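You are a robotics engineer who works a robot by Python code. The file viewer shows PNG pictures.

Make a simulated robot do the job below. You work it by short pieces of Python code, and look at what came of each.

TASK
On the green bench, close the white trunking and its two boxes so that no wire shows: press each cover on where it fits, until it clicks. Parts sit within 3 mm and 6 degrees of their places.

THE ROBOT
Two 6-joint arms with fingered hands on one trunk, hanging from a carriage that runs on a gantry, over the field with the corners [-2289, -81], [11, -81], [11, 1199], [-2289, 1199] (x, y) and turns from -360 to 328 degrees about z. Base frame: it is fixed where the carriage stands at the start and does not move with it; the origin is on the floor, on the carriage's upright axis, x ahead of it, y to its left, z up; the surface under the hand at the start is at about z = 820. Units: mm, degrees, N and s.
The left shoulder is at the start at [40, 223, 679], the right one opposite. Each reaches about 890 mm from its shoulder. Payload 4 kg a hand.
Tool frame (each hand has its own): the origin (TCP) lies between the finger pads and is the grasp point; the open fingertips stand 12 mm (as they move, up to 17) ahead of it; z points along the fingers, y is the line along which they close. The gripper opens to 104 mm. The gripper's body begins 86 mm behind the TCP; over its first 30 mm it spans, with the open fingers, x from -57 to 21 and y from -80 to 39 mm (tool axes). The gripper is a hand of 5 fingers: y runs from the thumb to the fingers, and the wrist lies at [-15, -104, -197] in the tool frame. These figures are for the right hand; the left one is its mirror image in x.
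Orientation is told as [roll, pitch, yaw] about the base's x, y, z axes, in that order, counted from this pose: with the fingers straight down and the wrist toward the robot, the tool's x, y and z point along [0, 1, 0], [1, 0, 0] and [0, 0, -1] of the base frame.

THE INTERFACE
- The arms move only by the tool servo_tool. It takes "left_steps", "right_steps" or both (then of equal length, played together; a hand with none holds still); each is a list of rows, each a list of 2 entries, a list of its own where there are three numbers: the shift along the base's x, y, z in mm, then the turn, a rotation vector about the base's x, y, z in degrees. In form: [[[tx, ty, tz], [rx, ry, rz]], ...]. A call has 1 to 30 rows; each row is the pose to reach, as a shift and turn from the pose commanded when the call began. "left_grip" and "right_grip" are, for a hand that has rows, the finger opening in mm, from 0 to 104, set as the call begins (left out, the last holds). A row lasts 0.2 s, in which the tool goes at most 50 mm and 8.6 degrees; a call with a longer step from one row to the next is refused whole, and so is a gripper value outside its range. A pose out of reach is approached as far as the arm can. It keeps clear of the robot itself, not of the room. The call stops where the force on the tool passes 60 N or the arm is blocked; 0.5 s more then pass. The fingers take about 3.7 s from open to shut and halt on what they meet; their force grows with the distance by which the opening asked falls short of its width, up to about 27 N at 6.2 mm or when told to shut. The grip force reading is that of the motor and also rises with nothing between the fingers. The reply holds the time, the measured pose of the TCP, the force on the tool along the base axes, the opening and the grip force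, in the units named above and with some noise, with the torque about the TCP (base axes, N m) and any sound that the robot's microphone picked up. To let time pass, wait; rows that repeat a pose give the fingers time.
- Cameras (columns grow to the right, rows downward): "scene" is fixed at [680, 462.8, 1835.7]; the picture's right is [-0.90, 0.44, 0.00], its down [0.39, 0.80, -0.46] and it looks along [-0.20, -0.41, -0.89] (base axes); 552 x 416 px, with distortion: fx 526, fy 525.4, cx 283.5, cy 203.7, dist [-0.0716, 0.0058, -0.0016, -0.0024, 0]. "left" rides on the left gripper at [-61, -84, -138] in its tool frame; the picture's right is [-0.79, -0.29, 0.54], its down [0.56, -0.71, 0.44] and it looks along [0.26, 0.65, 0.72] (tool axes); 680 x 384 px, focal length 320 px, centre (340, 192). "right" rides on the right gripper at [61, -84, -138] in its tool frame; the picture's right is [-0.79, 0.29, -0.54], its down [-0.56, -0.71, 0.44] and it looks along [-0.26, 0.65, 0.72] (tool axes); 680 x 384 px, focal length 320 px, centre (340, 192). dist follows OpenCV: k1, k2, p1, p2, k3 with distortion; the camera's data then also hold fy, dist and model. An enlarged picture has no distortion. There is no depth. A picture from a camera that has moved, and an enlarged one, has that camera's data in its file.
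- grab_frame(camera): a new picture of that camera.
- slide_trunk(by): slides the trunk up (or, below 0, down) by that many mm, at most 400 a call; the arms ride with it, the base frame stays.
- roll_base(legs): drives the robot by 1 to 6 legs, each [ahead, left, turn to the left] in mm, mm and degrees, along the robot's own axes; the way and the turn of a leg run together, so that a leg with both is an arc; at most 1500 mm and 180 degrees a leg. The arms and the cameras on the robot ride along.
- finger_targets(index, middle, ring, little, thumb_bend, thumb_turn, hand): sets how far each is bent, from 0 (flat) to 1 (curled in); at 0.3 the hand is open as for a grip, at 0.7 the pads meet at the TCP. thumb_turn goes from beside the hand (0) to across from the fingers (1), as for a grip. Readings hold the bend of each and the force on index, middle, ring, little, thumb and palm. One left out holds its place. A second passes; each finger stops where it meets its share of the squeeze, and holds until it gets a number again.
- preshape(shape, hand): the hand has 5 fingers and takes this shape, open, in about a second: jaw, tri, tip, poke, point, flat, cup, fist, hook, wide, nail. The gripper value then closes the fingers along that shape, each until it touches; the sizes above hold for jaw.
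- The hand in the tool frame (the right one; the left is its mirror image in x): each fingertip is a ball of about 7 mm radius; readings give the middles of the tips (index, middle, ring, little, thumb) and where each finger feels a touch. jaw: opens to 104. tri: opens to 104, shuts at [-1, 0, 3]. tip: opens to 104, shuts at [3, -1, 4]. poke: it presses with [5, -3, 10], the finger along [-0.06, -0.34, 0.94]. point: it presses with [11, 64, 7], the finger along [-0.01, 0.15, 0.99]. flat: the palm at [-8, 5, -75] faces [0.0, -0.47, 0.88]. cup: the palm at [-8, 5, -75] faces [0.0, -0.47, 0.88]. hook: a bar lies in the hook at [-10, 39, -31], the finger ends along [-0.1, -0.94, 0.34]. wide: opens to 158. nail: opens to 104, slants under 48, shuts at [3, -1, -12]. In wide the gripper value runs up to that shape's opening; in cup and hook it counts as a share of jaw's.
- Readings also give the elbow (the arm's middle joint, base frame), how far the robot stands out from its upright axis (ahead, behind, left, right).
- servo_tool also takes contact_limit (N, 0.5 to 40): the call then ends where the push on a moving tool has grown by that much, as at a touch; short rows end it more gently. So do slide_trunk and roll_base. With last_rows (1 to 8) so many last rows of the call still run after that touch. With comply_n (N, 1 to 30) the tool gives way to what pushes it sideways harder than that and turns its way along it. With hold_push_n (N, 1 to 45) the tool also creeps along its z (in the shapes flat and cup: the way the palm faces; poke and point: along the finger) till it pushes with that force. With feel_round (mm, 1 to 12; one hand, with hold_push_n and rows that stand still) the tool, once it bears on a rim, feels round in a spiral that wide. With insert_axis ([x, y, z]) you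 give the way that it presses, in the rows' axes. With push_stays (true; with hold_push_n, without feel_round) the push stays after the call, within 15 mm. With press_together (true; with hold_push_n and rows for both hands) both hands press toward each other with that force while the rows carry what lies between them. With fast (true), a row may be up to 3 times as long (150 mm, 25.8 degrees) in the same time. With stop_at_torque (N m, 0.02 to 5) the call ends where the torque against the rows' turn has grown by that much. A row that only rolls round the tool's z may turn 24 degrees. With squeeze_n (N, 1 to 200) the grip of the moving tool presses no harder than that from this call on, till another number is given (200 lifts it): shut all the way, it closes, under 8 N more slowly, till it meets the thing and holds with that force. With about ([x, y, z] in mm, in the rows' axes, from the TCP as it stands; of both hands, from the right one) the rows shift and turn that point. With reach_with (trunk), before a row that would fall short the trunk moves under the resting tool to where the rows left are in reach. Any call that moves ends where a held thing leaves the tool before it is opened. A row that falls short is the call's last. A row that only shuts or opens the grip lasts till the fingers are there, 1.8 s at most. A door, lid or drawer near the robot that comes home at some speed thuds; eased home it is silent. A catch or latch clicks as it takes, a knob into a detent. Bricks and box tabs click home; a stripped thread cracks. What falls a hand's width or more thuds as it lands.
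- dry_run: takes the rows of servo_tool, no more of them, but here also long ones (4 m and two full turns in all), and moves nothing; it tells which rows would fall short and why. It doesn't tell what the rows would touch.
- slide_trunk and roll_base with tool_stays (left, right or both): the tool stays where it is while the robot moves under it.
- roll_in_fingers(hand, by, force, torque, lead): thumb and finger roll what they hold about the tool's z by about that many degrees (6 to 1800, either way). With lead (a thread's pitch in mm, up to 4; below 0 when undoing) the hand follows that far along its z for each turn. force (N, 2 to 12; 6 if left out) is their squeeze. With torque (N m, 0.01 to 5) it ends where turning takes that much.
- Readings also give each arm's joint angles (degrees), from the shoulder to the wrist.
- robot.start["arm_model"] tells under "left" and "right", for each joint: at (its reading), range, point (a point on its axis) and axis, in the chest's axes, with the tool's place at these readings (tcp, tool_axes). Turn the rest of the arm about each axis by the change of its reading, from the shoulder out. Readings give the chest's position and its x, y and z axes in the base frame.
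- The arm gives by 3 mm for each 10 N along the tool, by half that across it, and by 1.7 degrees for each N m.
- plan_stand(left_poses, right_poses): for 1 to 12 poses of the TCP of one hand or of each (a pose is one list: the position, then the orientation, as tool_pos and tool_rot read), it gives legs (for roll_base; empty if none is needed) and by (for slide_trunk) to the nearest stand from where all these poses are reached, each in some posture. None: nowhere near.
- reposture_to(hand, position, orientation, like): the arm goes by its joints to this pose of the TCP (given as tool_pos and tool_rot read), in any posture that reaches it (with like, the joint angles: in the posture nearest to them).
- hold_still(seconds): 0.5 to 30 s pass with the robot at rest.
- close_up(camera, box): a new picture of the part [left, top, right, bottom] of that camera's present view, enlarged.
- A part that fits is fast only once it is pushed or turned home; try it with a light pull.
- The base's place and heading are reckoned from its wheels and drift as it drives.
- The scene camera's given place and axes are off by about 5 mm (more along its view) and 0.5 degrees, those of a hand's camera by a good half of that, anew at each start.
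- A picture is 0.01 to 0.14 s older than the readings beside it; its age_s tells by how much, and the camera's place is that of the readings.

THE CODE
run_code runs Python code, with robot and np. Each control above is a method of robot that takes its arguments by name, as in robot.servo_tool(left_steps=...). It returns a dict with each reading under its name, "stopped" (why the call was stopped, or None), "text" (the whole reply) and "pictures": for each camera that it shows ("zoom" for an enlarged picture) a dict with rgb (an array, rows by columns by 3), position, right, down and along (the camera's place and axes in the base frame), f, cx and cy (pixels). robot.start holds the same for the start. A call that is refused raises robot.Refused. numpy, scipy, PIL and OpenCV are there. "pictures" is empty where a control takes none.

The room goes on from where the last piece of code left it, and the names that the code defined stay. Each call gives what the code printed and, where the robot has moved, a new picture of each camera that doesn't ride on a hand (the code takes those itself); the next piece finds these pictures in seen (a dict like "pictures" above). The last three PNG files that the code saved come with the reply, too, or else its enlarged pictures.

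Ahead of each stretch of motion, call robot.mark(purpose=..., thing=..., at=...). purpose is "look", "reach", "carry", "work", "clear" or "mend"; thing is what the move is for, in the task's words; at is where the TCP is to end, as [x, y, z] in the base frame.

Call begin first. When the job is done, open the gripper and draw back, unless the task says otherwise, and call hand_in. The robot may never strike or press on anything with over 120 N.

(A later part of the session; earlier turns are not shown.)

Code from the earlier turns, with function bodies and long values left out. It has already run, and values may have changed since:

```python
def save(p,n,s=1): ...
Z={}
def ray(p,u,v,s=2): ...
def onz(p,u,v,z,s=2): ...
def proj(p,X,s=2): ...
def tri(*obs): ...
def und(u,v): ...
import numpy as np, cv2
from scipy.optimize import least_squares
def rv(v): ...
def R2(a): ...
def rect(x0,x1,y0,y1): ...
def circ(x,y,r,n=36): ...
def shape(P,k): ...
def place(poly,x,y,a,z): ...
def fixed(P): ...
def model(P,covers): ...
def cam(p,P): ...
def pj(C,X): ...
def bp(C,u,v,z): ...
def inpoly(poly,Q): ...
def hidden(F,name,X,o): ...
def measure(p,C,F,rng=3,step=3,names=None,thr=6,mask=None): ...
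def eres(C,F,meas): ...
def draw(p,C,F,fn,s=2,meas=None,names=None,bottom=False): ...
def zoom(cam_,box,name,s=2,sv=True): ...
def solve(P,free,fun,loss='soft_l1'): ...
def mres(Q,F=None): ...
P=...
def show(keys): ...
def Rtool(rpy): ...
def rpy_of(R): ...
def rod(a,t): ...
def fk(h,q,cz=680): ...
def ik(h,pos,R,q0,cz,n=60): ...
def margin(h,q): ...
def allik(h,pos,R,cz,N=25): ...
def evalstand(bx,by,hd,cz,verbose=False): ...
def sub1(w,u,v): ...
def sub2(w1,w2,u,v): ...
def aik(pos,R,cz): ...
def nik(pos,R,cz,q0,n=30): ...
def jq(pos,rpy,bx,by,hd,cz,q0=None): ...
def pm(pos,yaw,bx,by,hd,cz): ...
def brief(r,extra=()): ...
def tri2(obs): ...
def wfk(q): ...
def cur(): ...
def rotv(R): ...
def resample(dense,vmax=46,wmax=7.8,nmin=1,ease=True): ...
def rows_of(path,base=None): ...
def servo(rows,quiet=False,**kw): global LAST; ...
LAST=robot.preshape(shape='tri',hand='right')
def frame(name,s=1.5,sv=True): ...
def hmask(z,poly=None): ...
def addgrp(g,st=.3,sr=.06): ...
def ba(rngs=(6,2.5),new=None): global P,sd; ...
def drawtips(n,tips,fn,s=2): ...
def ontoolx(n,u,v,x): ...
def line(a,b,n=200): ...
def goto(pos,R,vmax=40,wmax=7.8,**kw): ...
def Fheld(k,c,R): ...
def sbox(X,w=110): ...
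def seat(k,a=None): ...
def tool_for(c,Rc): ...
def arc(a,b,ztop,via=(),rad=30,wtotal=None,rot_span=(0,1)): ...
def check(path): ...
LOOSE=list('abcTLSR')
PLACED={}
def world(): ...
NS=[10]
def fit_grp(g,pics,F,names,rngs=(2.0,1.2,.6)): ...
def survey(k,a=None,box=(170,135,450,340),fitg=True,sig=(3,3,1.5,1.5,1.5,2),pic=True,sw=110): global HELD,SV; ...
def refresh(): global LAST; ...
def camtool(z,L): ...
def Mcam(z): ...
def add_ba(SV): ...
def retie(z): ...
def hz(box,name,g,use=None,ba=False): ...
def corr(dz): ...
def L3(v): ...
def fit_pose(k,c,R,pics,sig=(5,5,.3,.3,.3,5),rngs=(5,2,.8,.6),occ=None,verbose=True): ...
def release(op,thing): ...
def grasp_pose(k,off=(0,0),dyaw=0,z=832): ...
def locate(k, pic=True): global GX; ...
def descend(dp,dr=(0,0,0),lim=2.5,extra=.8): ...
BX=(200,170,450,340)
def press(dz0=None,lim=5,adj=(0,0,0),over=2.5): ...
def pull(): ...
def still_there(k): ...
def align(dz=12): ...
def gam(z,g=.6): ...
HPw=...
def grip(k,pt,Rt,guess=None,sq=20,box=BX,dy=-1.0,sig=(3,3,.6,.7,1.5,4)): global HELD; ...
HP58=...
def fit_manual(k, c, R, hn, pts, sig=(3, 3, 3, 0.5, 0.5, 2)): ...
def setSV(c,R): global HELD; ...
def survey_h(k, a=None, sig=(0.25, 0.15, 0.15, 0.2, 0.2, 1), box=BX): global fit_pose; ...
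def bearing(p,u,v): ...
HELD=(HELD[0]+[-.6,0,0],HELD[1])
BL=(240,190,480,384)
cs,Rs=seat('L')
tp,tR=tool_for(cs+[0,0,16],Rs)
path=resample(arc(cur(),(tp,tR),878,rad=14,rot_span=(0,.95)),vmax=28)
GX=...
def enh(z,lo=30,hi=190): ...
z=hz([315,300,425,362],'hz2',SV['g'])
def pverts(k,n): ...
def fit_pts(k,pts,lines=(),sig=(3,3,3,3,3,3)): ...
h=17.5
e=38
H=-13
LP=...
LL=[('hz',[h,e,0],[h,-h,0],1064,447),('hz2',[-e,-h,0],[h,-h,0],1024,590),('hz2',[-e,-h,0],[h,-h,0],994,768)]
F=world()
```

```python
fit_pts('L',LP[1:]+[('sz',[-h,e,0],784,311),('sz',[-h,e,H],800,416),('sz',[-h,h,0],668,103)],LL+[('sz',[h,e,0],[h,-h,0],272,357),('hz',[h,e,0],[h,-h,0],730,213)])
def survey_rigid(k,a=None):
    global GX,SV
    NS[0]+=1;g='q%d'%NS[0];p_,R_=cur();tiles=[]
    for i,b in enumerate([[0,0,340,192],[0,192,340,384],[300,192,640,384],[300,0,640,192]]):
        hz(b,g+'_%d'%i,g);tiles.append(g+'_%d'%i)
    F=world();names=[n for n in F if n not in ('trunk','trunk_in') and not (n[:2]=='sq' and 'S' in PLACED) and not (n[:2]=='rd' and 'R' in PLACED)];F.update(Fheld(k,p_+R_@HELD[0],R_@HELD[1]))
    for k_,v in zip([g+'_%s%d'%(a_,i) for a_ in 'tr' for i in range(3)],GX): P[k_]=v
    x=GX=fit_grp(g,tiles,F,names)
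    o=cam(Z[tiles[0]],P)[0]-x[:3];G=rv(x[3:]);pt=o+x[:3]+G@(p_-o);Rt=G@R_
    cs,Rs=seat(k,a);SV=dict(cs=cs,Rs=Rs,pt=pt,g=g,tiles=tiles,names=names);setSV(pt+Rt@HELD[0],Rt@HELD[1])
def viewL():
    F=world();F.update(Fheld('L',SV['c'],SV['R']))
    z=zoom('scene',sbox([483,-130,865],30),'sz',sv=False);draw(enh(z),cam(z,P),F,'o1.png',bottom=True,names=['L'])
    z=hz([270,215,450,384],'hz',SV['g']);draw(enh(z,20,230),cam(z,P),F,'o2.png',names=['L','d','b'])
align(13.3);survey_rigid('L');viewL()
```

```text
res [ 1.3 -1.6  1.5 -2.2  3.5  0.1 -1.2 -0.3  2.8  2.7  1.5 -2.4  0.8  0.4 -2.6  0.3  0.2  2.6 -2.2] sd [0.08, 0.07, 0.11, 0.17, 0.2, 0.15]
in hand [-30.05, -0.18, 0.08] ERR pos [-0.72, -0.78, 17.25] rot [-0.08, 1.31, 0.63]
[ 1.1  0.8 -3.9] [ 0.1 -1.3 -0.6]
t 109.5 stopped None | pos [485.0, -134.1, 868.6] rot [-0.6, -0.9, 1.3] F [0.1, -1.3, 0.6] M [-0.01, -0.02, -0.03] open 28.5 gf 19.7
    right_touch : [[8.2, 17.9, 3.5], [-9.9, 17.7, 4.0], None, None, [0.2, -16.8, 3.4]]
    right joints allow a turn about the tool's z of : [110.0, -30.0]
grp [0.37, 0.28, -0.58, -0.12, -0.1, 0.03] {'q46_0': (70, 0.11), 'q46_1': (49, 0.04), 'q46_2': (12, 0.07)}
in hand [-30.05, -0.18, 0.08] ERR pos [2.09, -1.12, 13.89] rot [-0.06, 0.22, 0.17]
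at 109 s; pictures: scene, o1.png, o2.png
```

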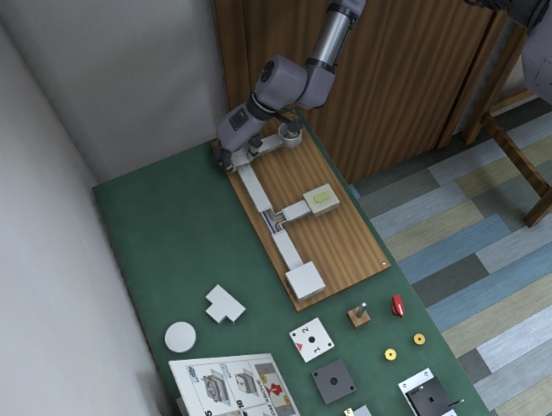

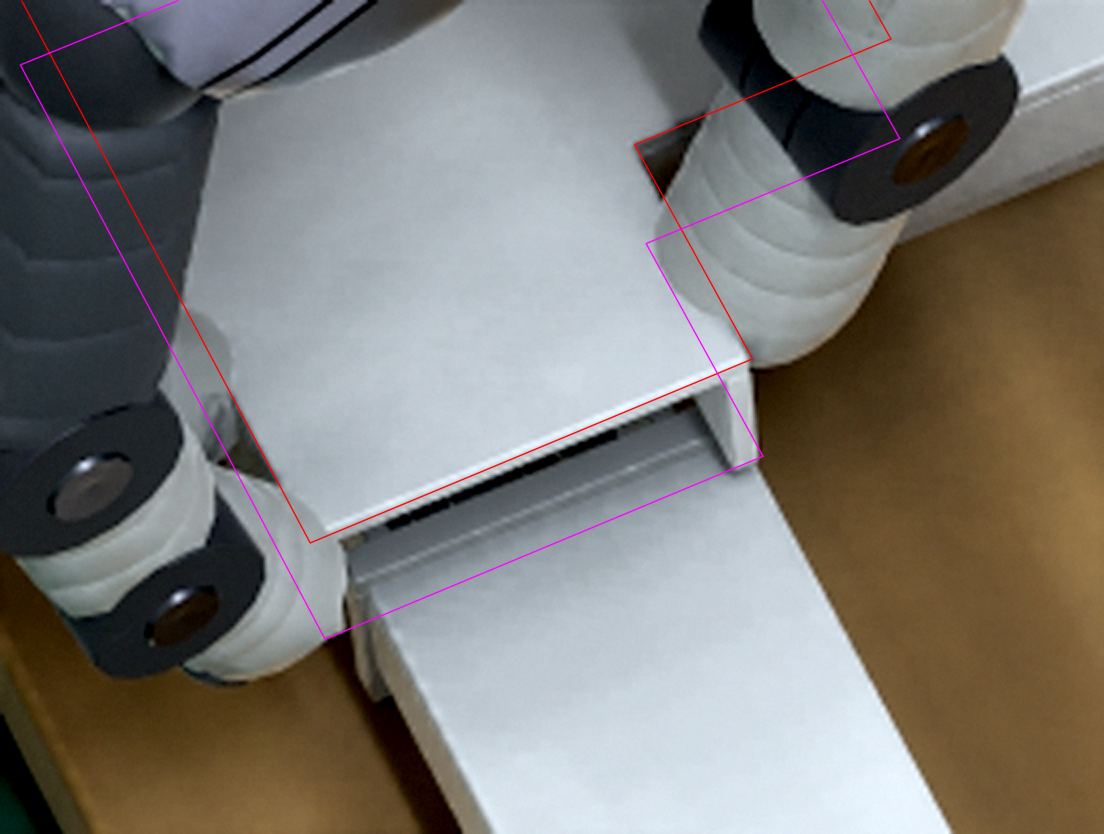

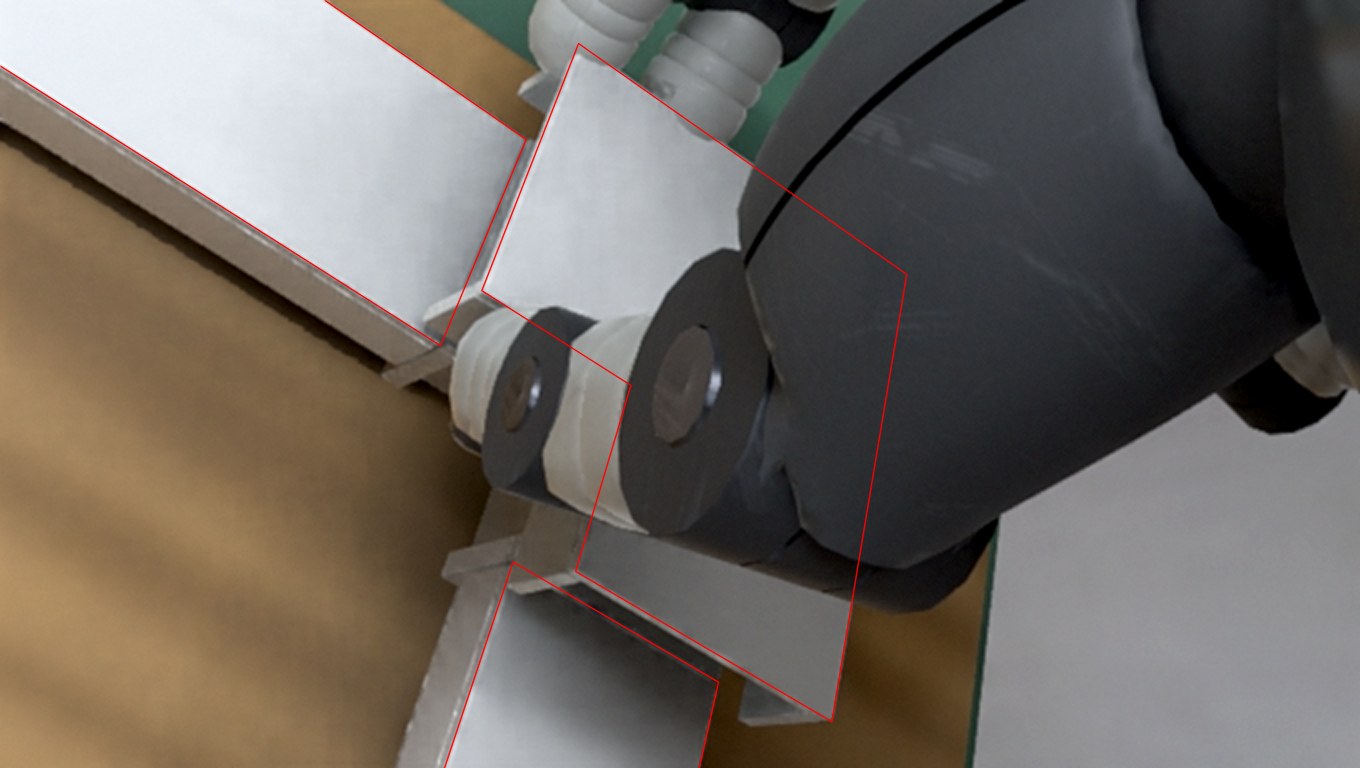

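```python
servo([[[-1.4,.7,-.6],[0,0,0]],[[-2.0,1.0,-1.2],[0,0,0]]],contact_limit=3);survey_rigid('L');viewL()
```

```text
t 110.3 stopped None | pos [483.5, -132.9, 866.3] rot [-0.6, -0.9, 1.4] F [-0.8, 0.3, -0.4] M [-0.02, -0.01, 0.02] open 28.5 gf 20.5
    right_touch : [[8.0, 18.2, 4.0], [-10.4, 17.9, 4.3], None, None, [0.3, -17.1, 2.5]]
    right joints allow a turn about the tool's z of : [110.0, -30.0]
grp [-0.2, 0.18, -0.69, -0.14, -0.07, -0.05] {'q47_0': (79, 0.14), 'q47_1': (44, 0.03), 'q47_2': (11, 0.04)}
in hand [-30.05, -0.18, 0.08] ERR pos [-0.12, -0.18, 11.47] rot [-0.08, 0.25, 0.2]
at 110 s; pictures: scene, o1.png, o2.png
```

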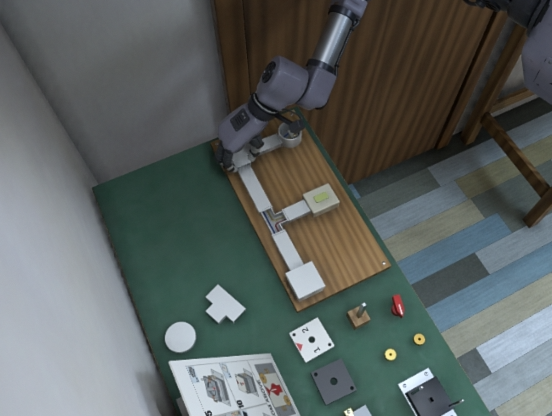

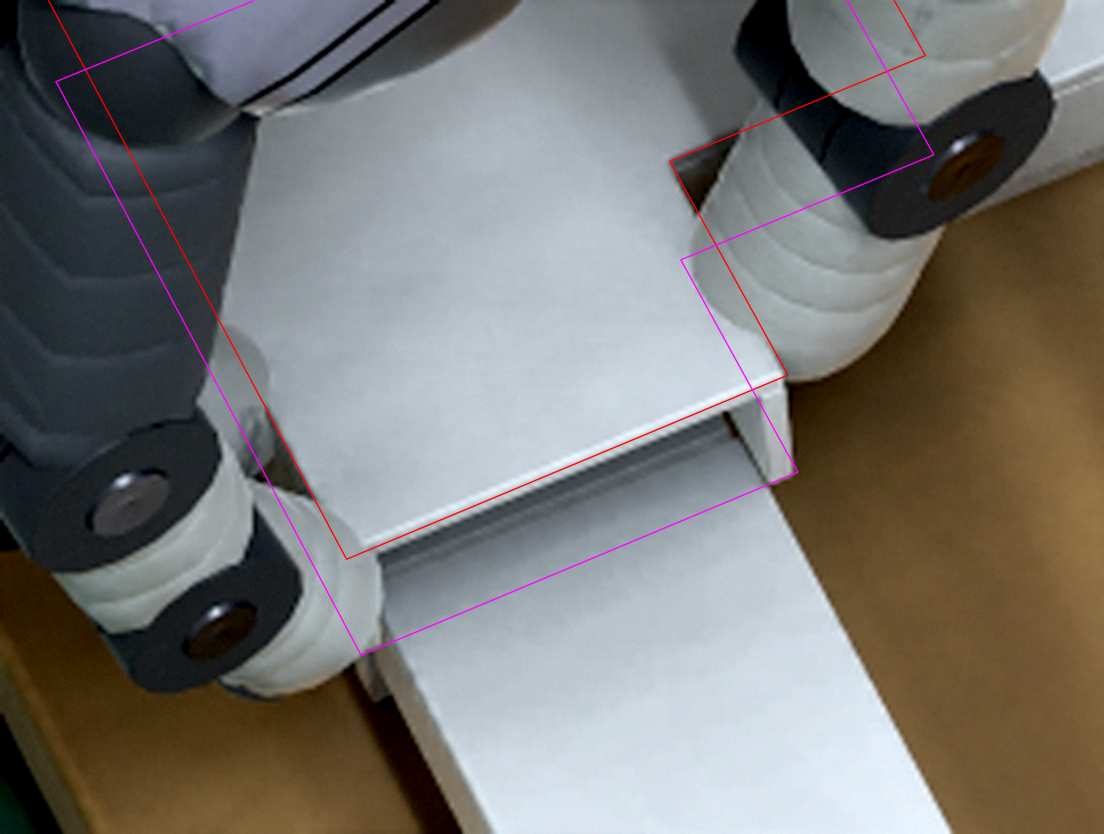

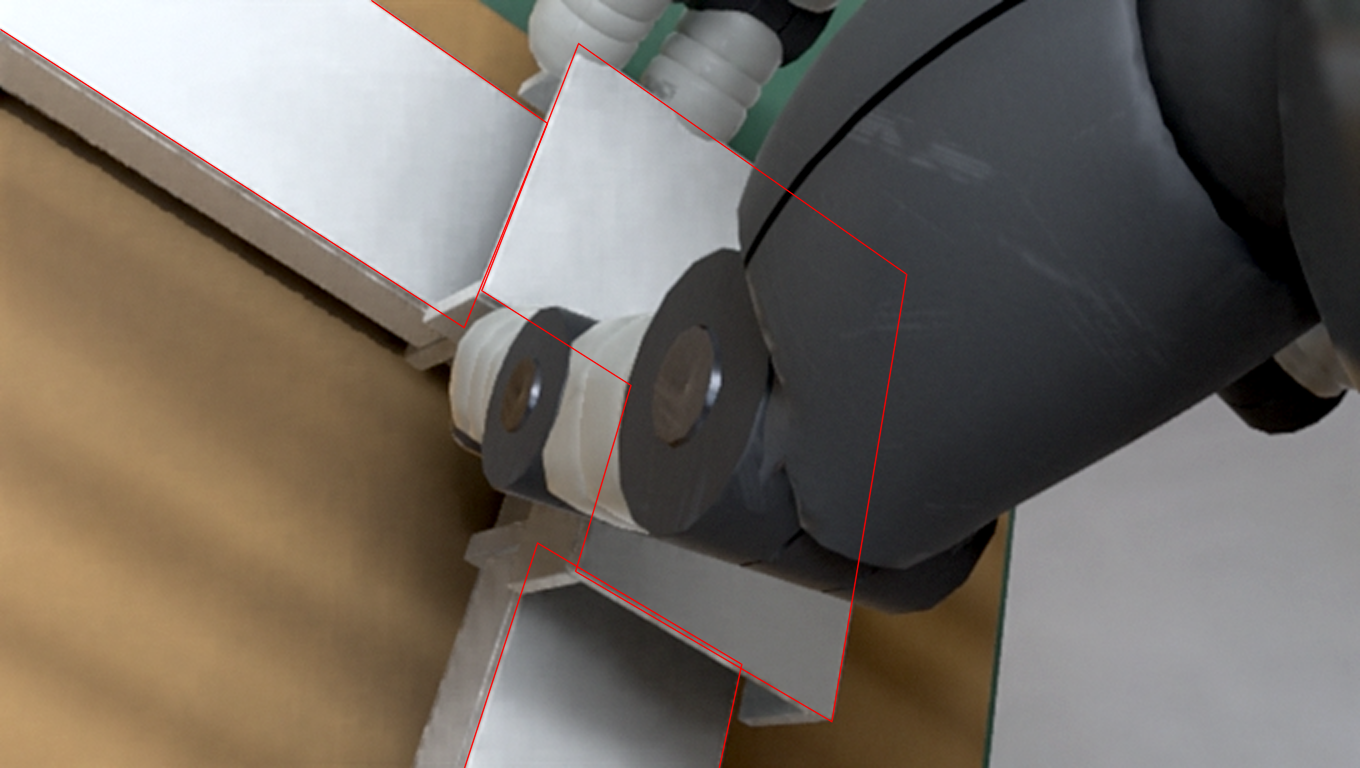

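```python
robot.mark(purpose='work',thing='corner cover',at=L3(cur()[0]-[0,0,11.5]))
servo([[[-.25,.1,-float(d)],[0,0,0]] for d in (1,2.2,4,6,8,10,11.5,13,14.2,15.4)],contact_limit=7)
survey_rigid('L');viewL()
```

```text
t 112.9 stopped stopped in row 10 (right hand): the force on the tool changed by as much as was asked; the commanded pose now lies on the row's line, as far along as the tool got | pos [484.0, -133.1, 854.5] rot [-0.8, -0.9, 1.3] F [1.0, -0.8, 2.4] M [-0.03, 0.01, 0.03] open 28.5 gf 19.3
    right_touch : [[8.0, 18.0, 3.6], [-10.2, 17.8, 2.7], None, None, [0.3, -17.1, 3.3]]
    right joints allow a turn about the tool's z of : [110.0, -30.0]
    stopped in row 10 (right hand) : the force on the tool changed by as much as was asked; the commanded pose now lies on the row's line, as far along as the tool got
grp [-0.99, 0.6, -0.38, -0.01, -0.04, 0.11] {'q48_0': (80, 0.08), 'q48_1': (38, 0.04), 'q48_2': (15, 0.06)}
in hand [-30.05, -0.18, 0.08] ERR pos [-0.28, 0.59, -0.17] rot [-0.15, 0.28, 0.25]
at 113 s; pictures: scene, o1.png, o2.png
```

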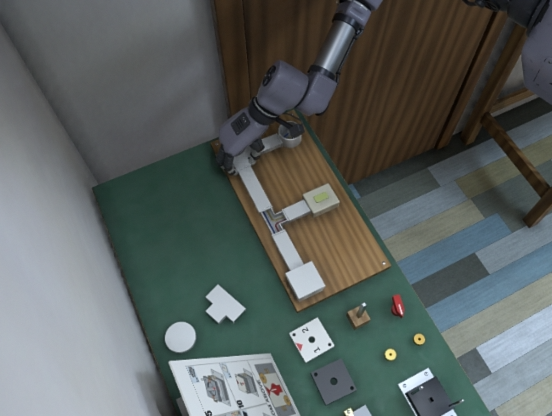

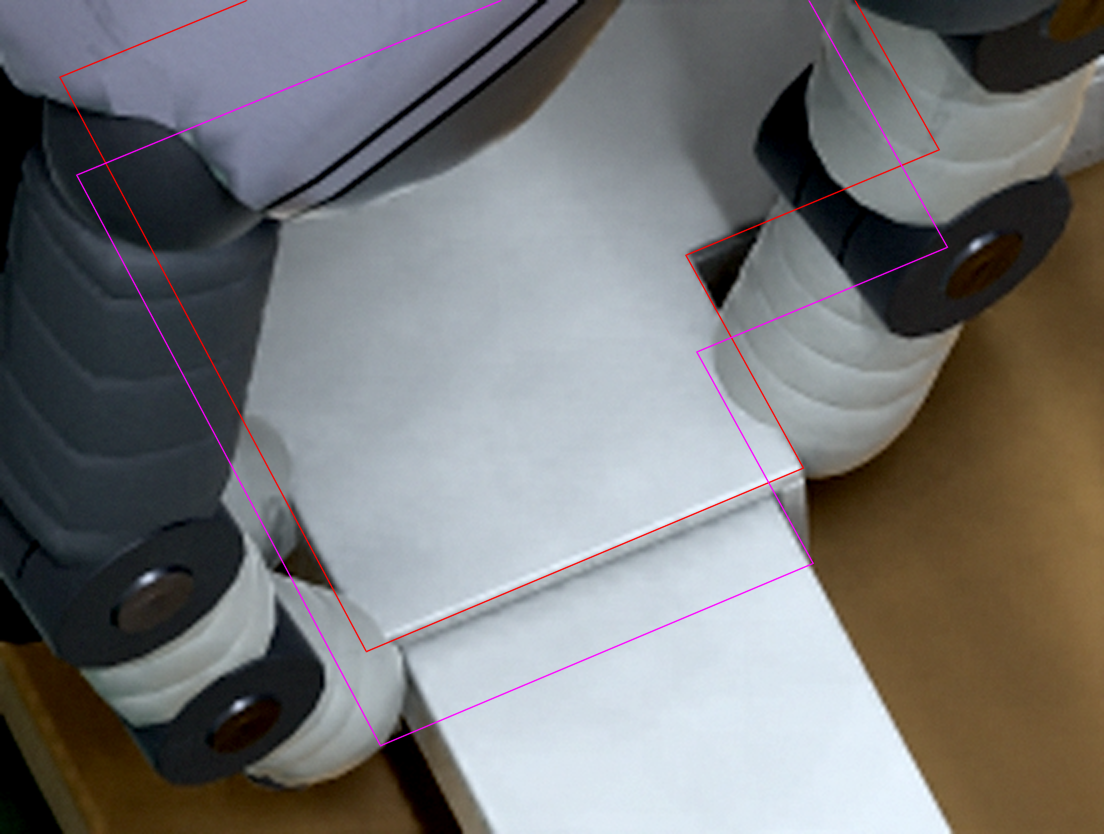

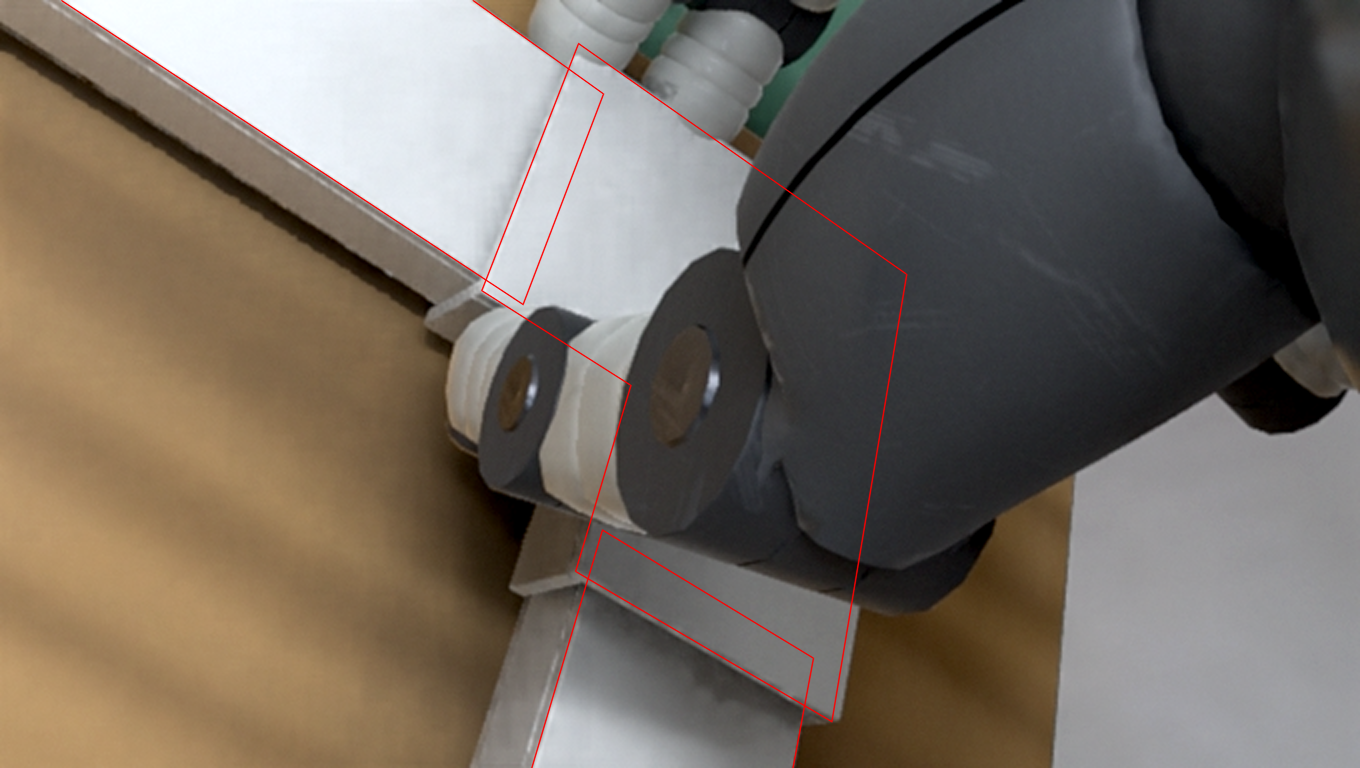

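```python
servo([[[0,-.2,-float(d)],[min(d,2),0,0]] for d in (1.5,3,4.5,6,7,8,9)],contact_limit=14)
if 'heard' in LAST: print('holds',pull())
survey_rigid('L');viewL()
```

```text
t 114.5 stopped stopped in row 5 (right hand): the force on the tool changed by as much as was asked; the commanded pose now lies on the row's line, as far along as the tool got | pos [484.3, -131.9, 855.0] rot [1.3, -1.1, 1.0] F [2.8, -2.5, 4.5] M [-0.03, 0.05, 0.03] open 28.9 gf 19.6
    right_touch : [[8.7, 17.6, 3.4], [-9.9, 17.0, 2.5], None, None, [-0.1, -17.5, 3.1]]
    right joints allow a turn about the tool's z of : [110.0, -30.0]
    heard : snap
    stopped in row 5 (right hand) : the force on the tool changed by as much as was asked; the commanded pose now lies on the row's line, as far along as the tool got
t 115.8 stopped stopped in row 4 (right hand): the force on the tool changed by as much as was asked; the commanded pose now lies on the row's line, as far along as the tool got | pos [484.7, -133.0, 854.6] rot [1.4, -1.1, 1.0] F [1.4, -0.8, -1.2] M [0.01, 0.02, 0.05] open 28.7 gf 19.9
    right_touch : [[7.4, 18.3, 4.2], [-9.7, 17.9, 3.8], None, None, [0.1, -16.3, 3.6]]
    right joints allow a turn about the tool's z of : [110.0, -30.0]
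    stopped in row 4 (right hand) : the force on the tool changed by as much as was asked; the commanded pose now lies on the row's line, as far along as the tool got
holds True
grp [-1.11, 0.36, -0.46, -0.04, -0.04, -0.07] {'q49_0': (80, 0.11), 'q49_1': (40, 0.04), 'q49_2': (14, 0.06)}
in hand [-30.05, -0.18, 0.08] ERR pos [-0.11, 0.11, -1.26] rot [2.02, 0.12, -0.18]
at 116 s; pictures: scene, o1.png, o2.png
```

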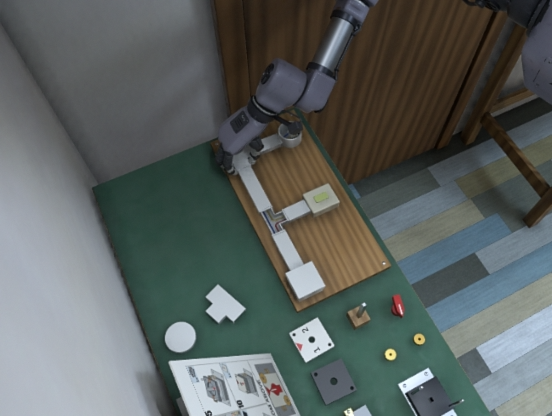

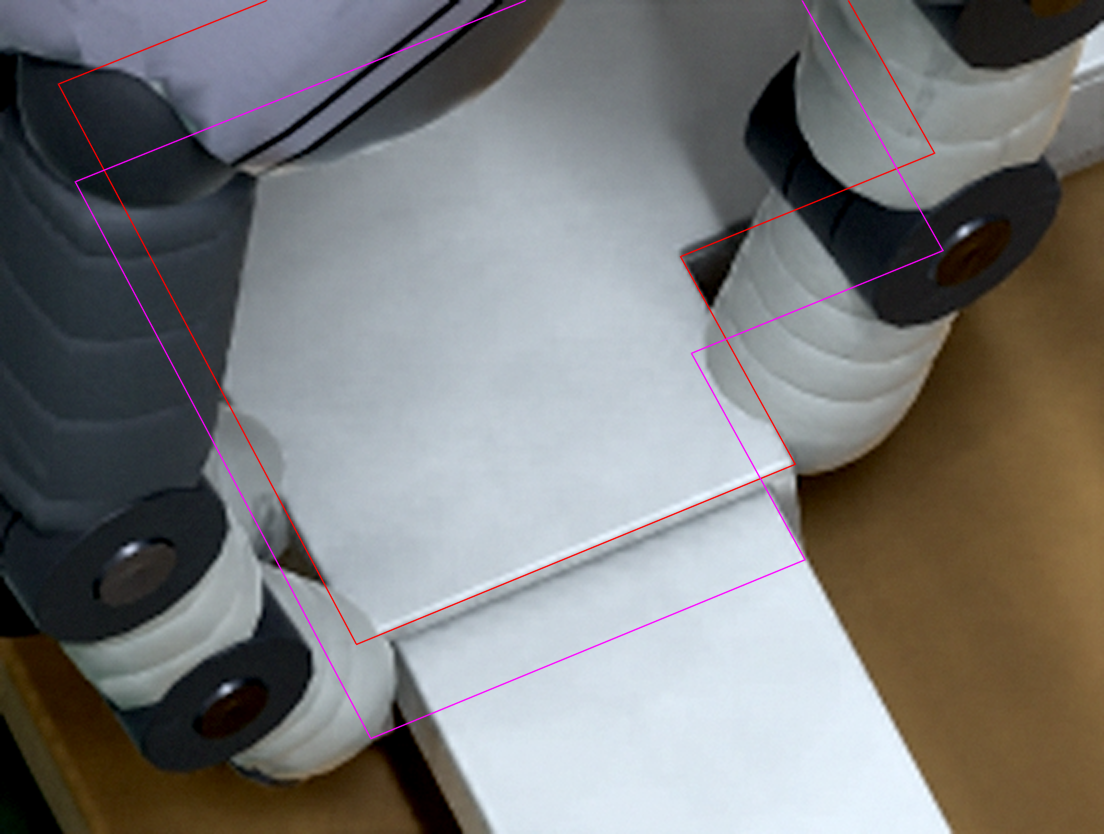

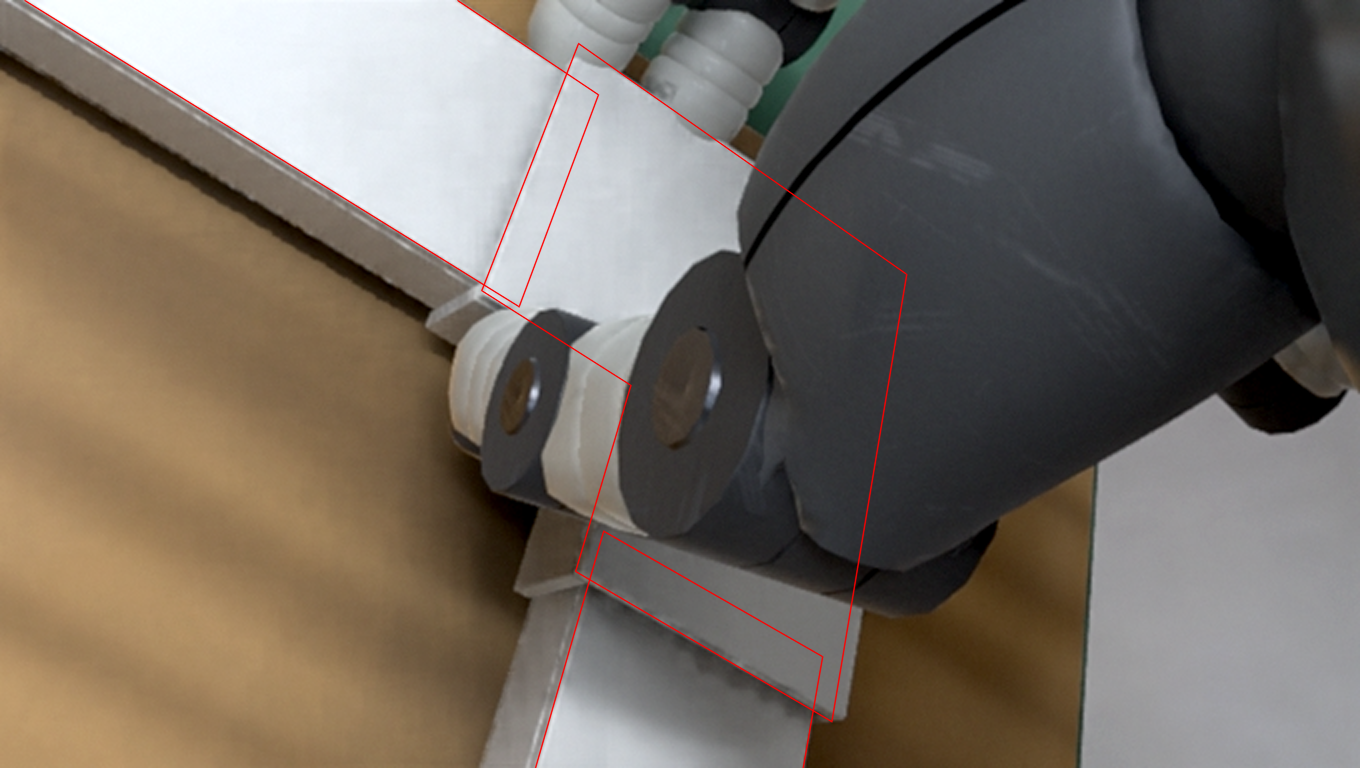

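```python
PLACED['L']=seat('L')
z=zoom('scene',[0,70,180,206],'sw',sv=False);C=cam(z,P);im=cv2.resize(enh(z,40,190)['rgb'],None,fx=2,fy=2,interpolation=cv2.INTER_CUBIC)
for x,col in ((810,(255,0,0)),(830,(0,0,255))):
    for zz in range(600,1400,50): cv2.circle(im,tuple(int(v) for v in pj(C,[x,-395,zz])[0]*2),2,col,-1)
cv2.imwrite('o1.png',im[...,::-1])
z=Z['q37s'];save(z,'o2.png',2)
z=Z['q37_3'];save(gam(z),'o3.png',2)
```

```text
at 116 s; pictures: o1.png, o2.png, o3.png
```

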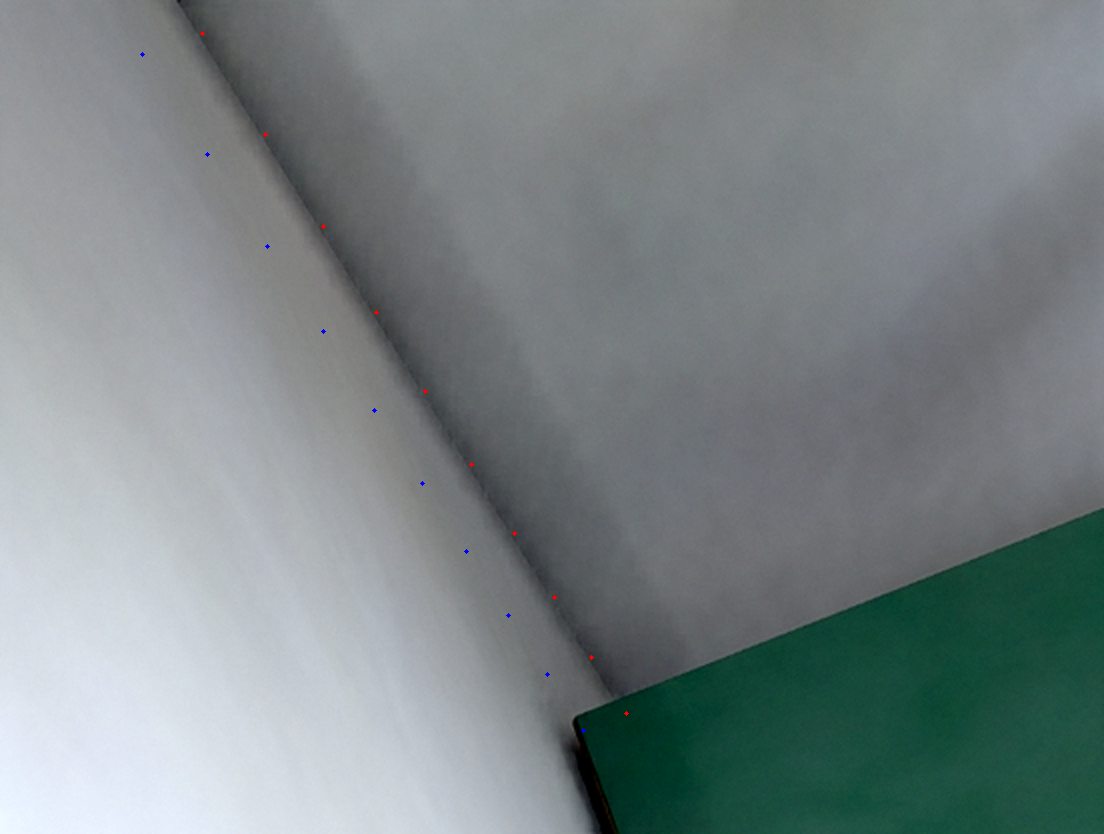

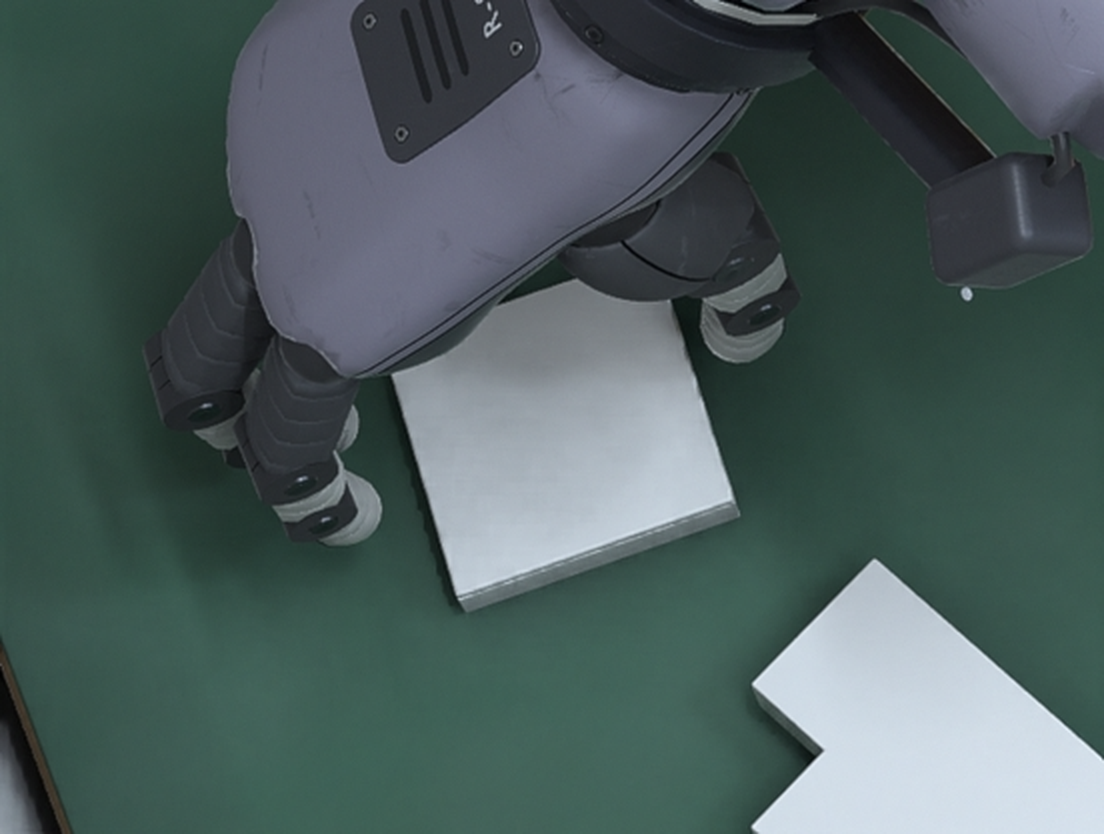

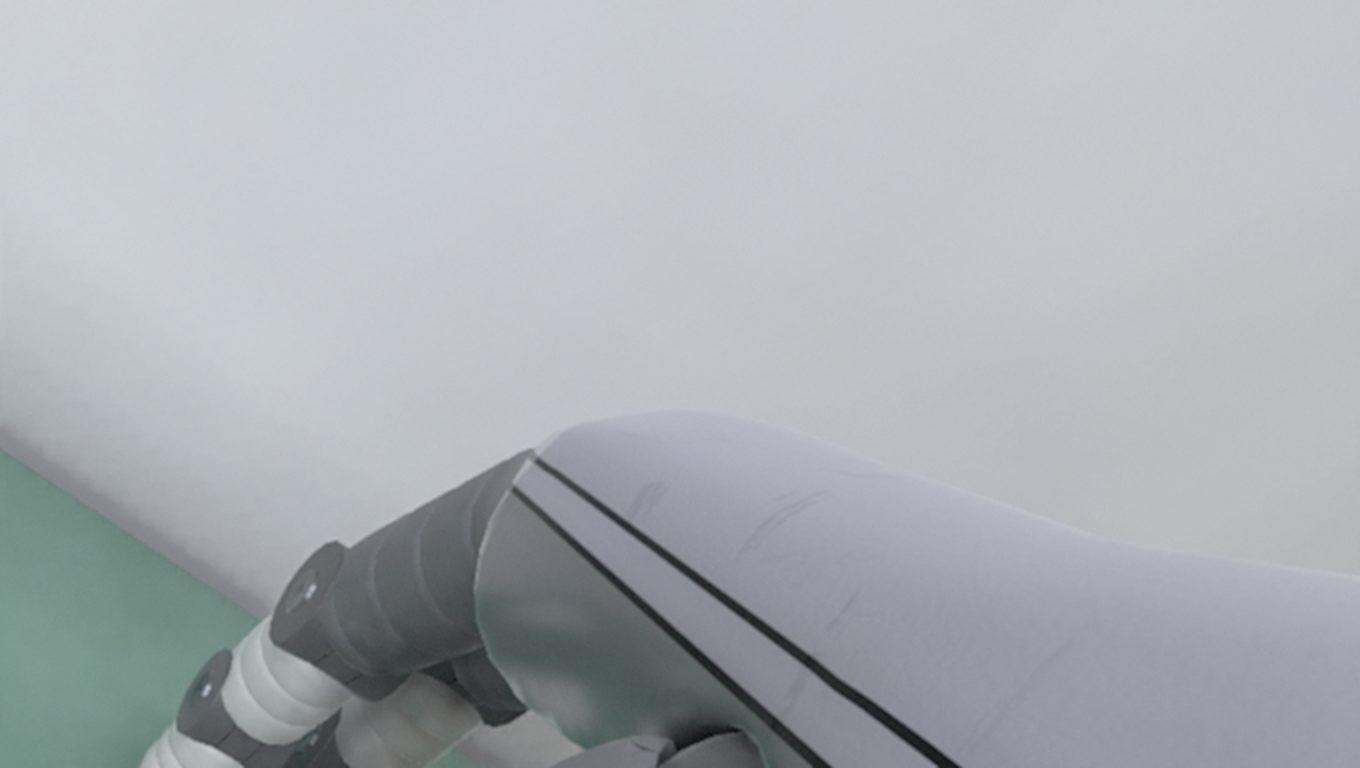

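```python
release(44,'corner cover');HP=HPw
gR=Rtool([0,0,-5]);gp=np.array([P['Rx'],P['Ry'],832.4])+gR@[.8,-12.5,0]
robot.mark(purpose='reach',thing='round box lid',at=L3(gp))
path=resample(arc(cur(),(gp+[-5,0,19],gR),880,rad=16),vmax=38);check(path)
servo(rows_of(path),right_grip=84);print(LAST['right_fingertips'])
P['Ra']=0;pt,Rt=locate('R');print(gp-pt);print(still_there('R'))
```

```text
t 117.3 stopped None | pos [482.5, -131.5, 853.7] rot [1.4, -1.1, 0.9] F [0.1, -0.4, 0.1] M [-0.03, 0.01, 0.01] open 44.5 gf 0.1
    left_mean force : [-0.16, -0.04, -0.11]
    right_mean force : [1.38, -0.69, 0.35]
    right joints allow a turn about the tool's z of : [110.0, -30.0]
rows 13 margin (np.float64(22.537137895266873), 0) ymin -274 qend [ 32.    0.3   0.   53.3 -18.  -52.3  31.4] | every row is in reach
t 120.4 stopped None | pos [730.0, 155.9, 851.8] rot [0.2, 0.0, -4.7] F [0.1, -0.5, -0.2] M [-0.02, 0.01, 0.0] open 83.3 gf 0.1
    right joints allow a turn about the tool's z of : [50.0, -70.0]
[[9.4, 48.1, 4.4], [-10.5, 49.6, 4.4], [-25.7, -8.1, -54.5], [-41.7, -10.0, -61.5], [0.7, -49.5, 1.9]]
grp [0.45, -0.9, -0.08, -0.03, -0.07, -0.14] {'q50_1': (22, 0.08), 'q50_2': (19, 0.18)}
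true tcp [730.4 154.7 851.9] true-read [ 0.4 -1.2  0.1]
[  3.1   1.9 -19.5]
fit R [745.94, 154.67, 830.6] rpy [0.05, -0.02, 0.74] sd [0.04, 0.04, 0.1, 0.08, 0.09, 0.82] {'q50h': (57, 0.11), 'q50s': (47, 0.21)}
True
at 120 s; pictures: scene, o1.png, o2.png
```

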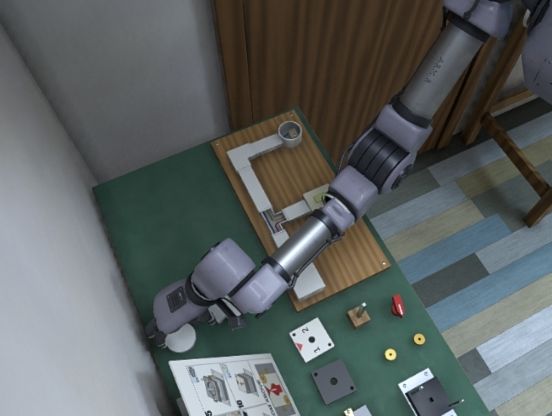

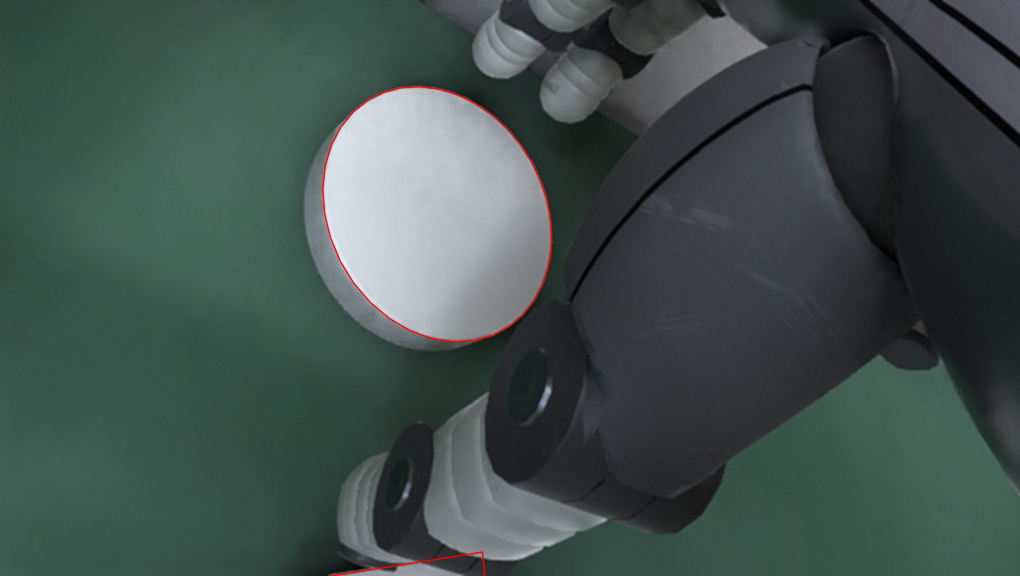

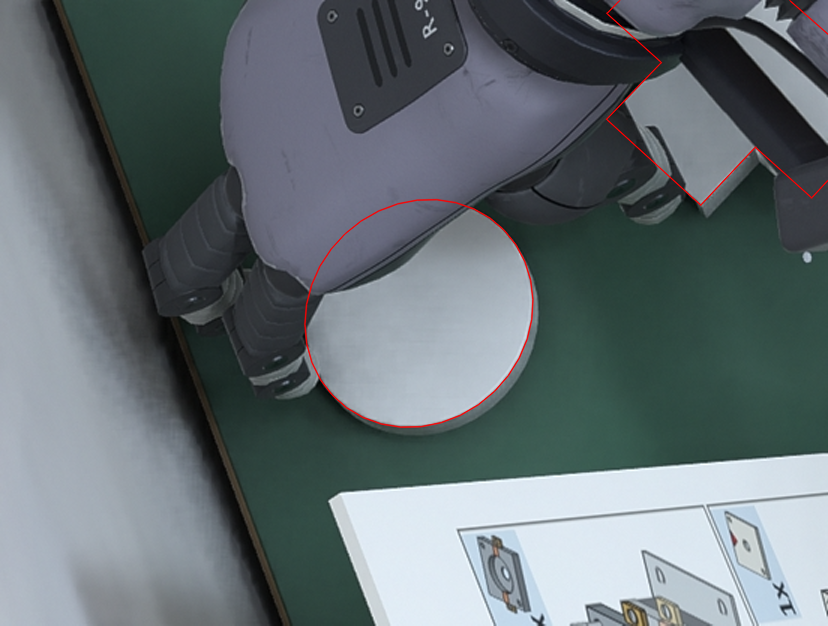

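```python
C=cam(Z['q50s'],P);kn=[bp(C,u/1.5,v/1.5,pt[2]+zz) for u,v in ((142,250),(158,314)) for zz in (36,46)];print(kn)
dx=min(4.3,806-max(k[0] for k in kn));print(dx)
if dx>2.5:
    descend(np.array([dx,1.7,-19.3]),extra=.3);print(LAST['right_finger forces']);pt,Rt=locate('R');print(Rt.T@(np.array([P['Rx'],P['Ry'],830.7])-pt),still_there('R'))
```

```text
[array([797.9, 127.5, 887.9]), array([796.6, 131. , 897.9]), array([799.5, 144.3, 887.9]), array([798.2, 147.6, 897.9])]
4.3
t 122.1 stopped None | pos [733.3, 157.7, 832.4] rot [0.2, -0.1, -4.7] F [0.5, -0.5, 0.2] M [-0.02, 0.01, -0.02] open 83.3 gf 0.0
    right joints allow a turn about the tool's z of : [40.0, -60.0]
[0.0, 0.0, 0.1, 0.0, 0.0, 0.1]
grp [0.11, 0.24, 0.48, -0.01, -0.01, 0.02] {'q51_1': (13, 0.14), 'q51_2': (11, 0.14)}
true tcp [733.5 157.9 832.9] true-read [0.2 0.2 0.5]
fit R [745.91, 154.64, 830.68] rpy [-0.02, -0.02, -0.49] sd [0.05, 0.05, 0.13, 0.1, 0.1, 0.97] {'q51h': (28, 0.23), 'q51s': (37, 0.16)}
[-2.2 12.6  2.2] True
at 122 s; pictures: scene, o1.png, o2.png
```

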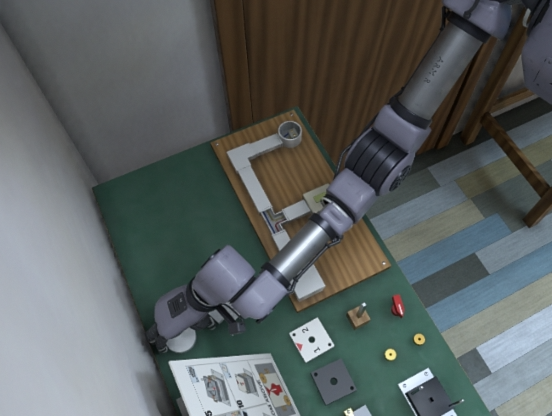

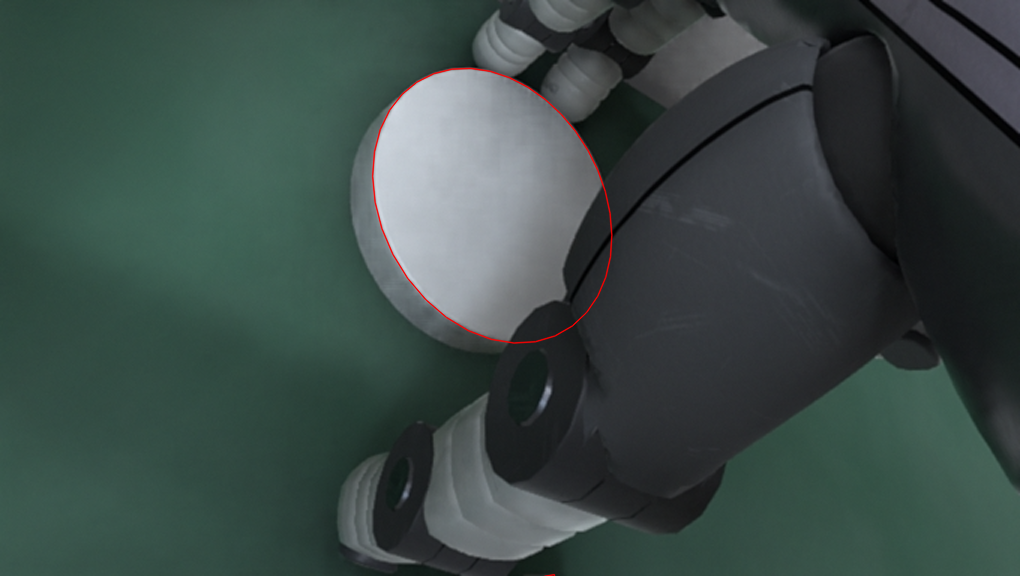

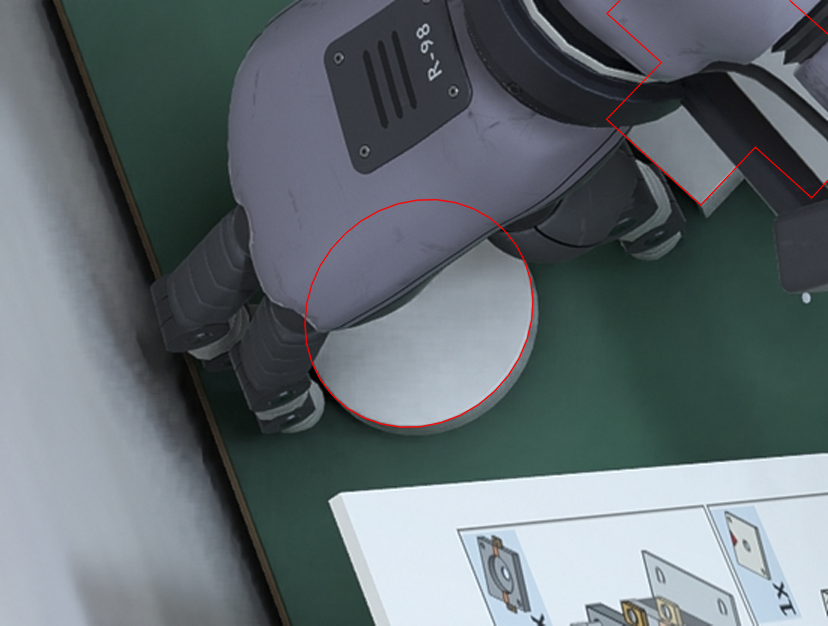

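```python
servo([[[0,0,-.9],[0,0,0]]]*7,right_grip=0,squeeze_n=20);print(LAST['right_finger forces'],LAST['right_fingertips'])
HP=HP58;LOOSE.remove('R');p_,R_=cur()
HELD=(np.array([-1,-1.5,1.3]),R_.T@rv([0,0,-5]));GX=np.zeros(6)
survey('R',-70,box=BX,sig=(3,3,.5,1,1,.1));
```

```text
t 125.2 stopped None | pos [734.3, 158.5, 831.8] rot [0.2, -0.1, -4.7] F [0.4, 0.3, 0.9] M [-0.06, 0.0, 0.03] open 47.9 gf 19.8
    left_mean force : [0.08, 0.14, -0.03]
    right_mean force : [0.07, -0.09, 0.6]
    right_touch : [[7.0, 28.5, 4.0], [-9.5, 29.5, 3.7], None, None, [0.5, -28.5, 2.2]]
    right joints allow a turn about the tool's z of : [40.0, -60.0]
[10.1, 11.0, 0.0, 0.0, 20.3, 0.0] [[8.7, 32.9, 4.4], [-10.3, 33.1, 4.3], [-26.9, -5.1, -65.3], [-43.0, -8.3, -69.5], [-0.4, -32.9, 2.5]]
grp [0.0, 0.0, 0.0, 0.0, 0.0, 0.0] {}
fit R [734.9, 155.55, 829.9] rpy [-1.15, -0.48, -4.99] sd [0.07, 0.11, 0.34, 0.79, 0.59, 0.1] {'q52h': (9, 0.48), 'q52s': (33, 0.08)}
in hand [-2.9, 0.83, 1.89] slip [-1.9, 2.33, 0.59] [-0.48, -1.15, -0.0] tcp true-read [0.0, 0.0, 0.0]
ERR pos [382.85, 318.49, -37.69] rot [-1.27, 0.33, 65.02]
at 125 s; pictures: scene, o1.png, o2.png
```

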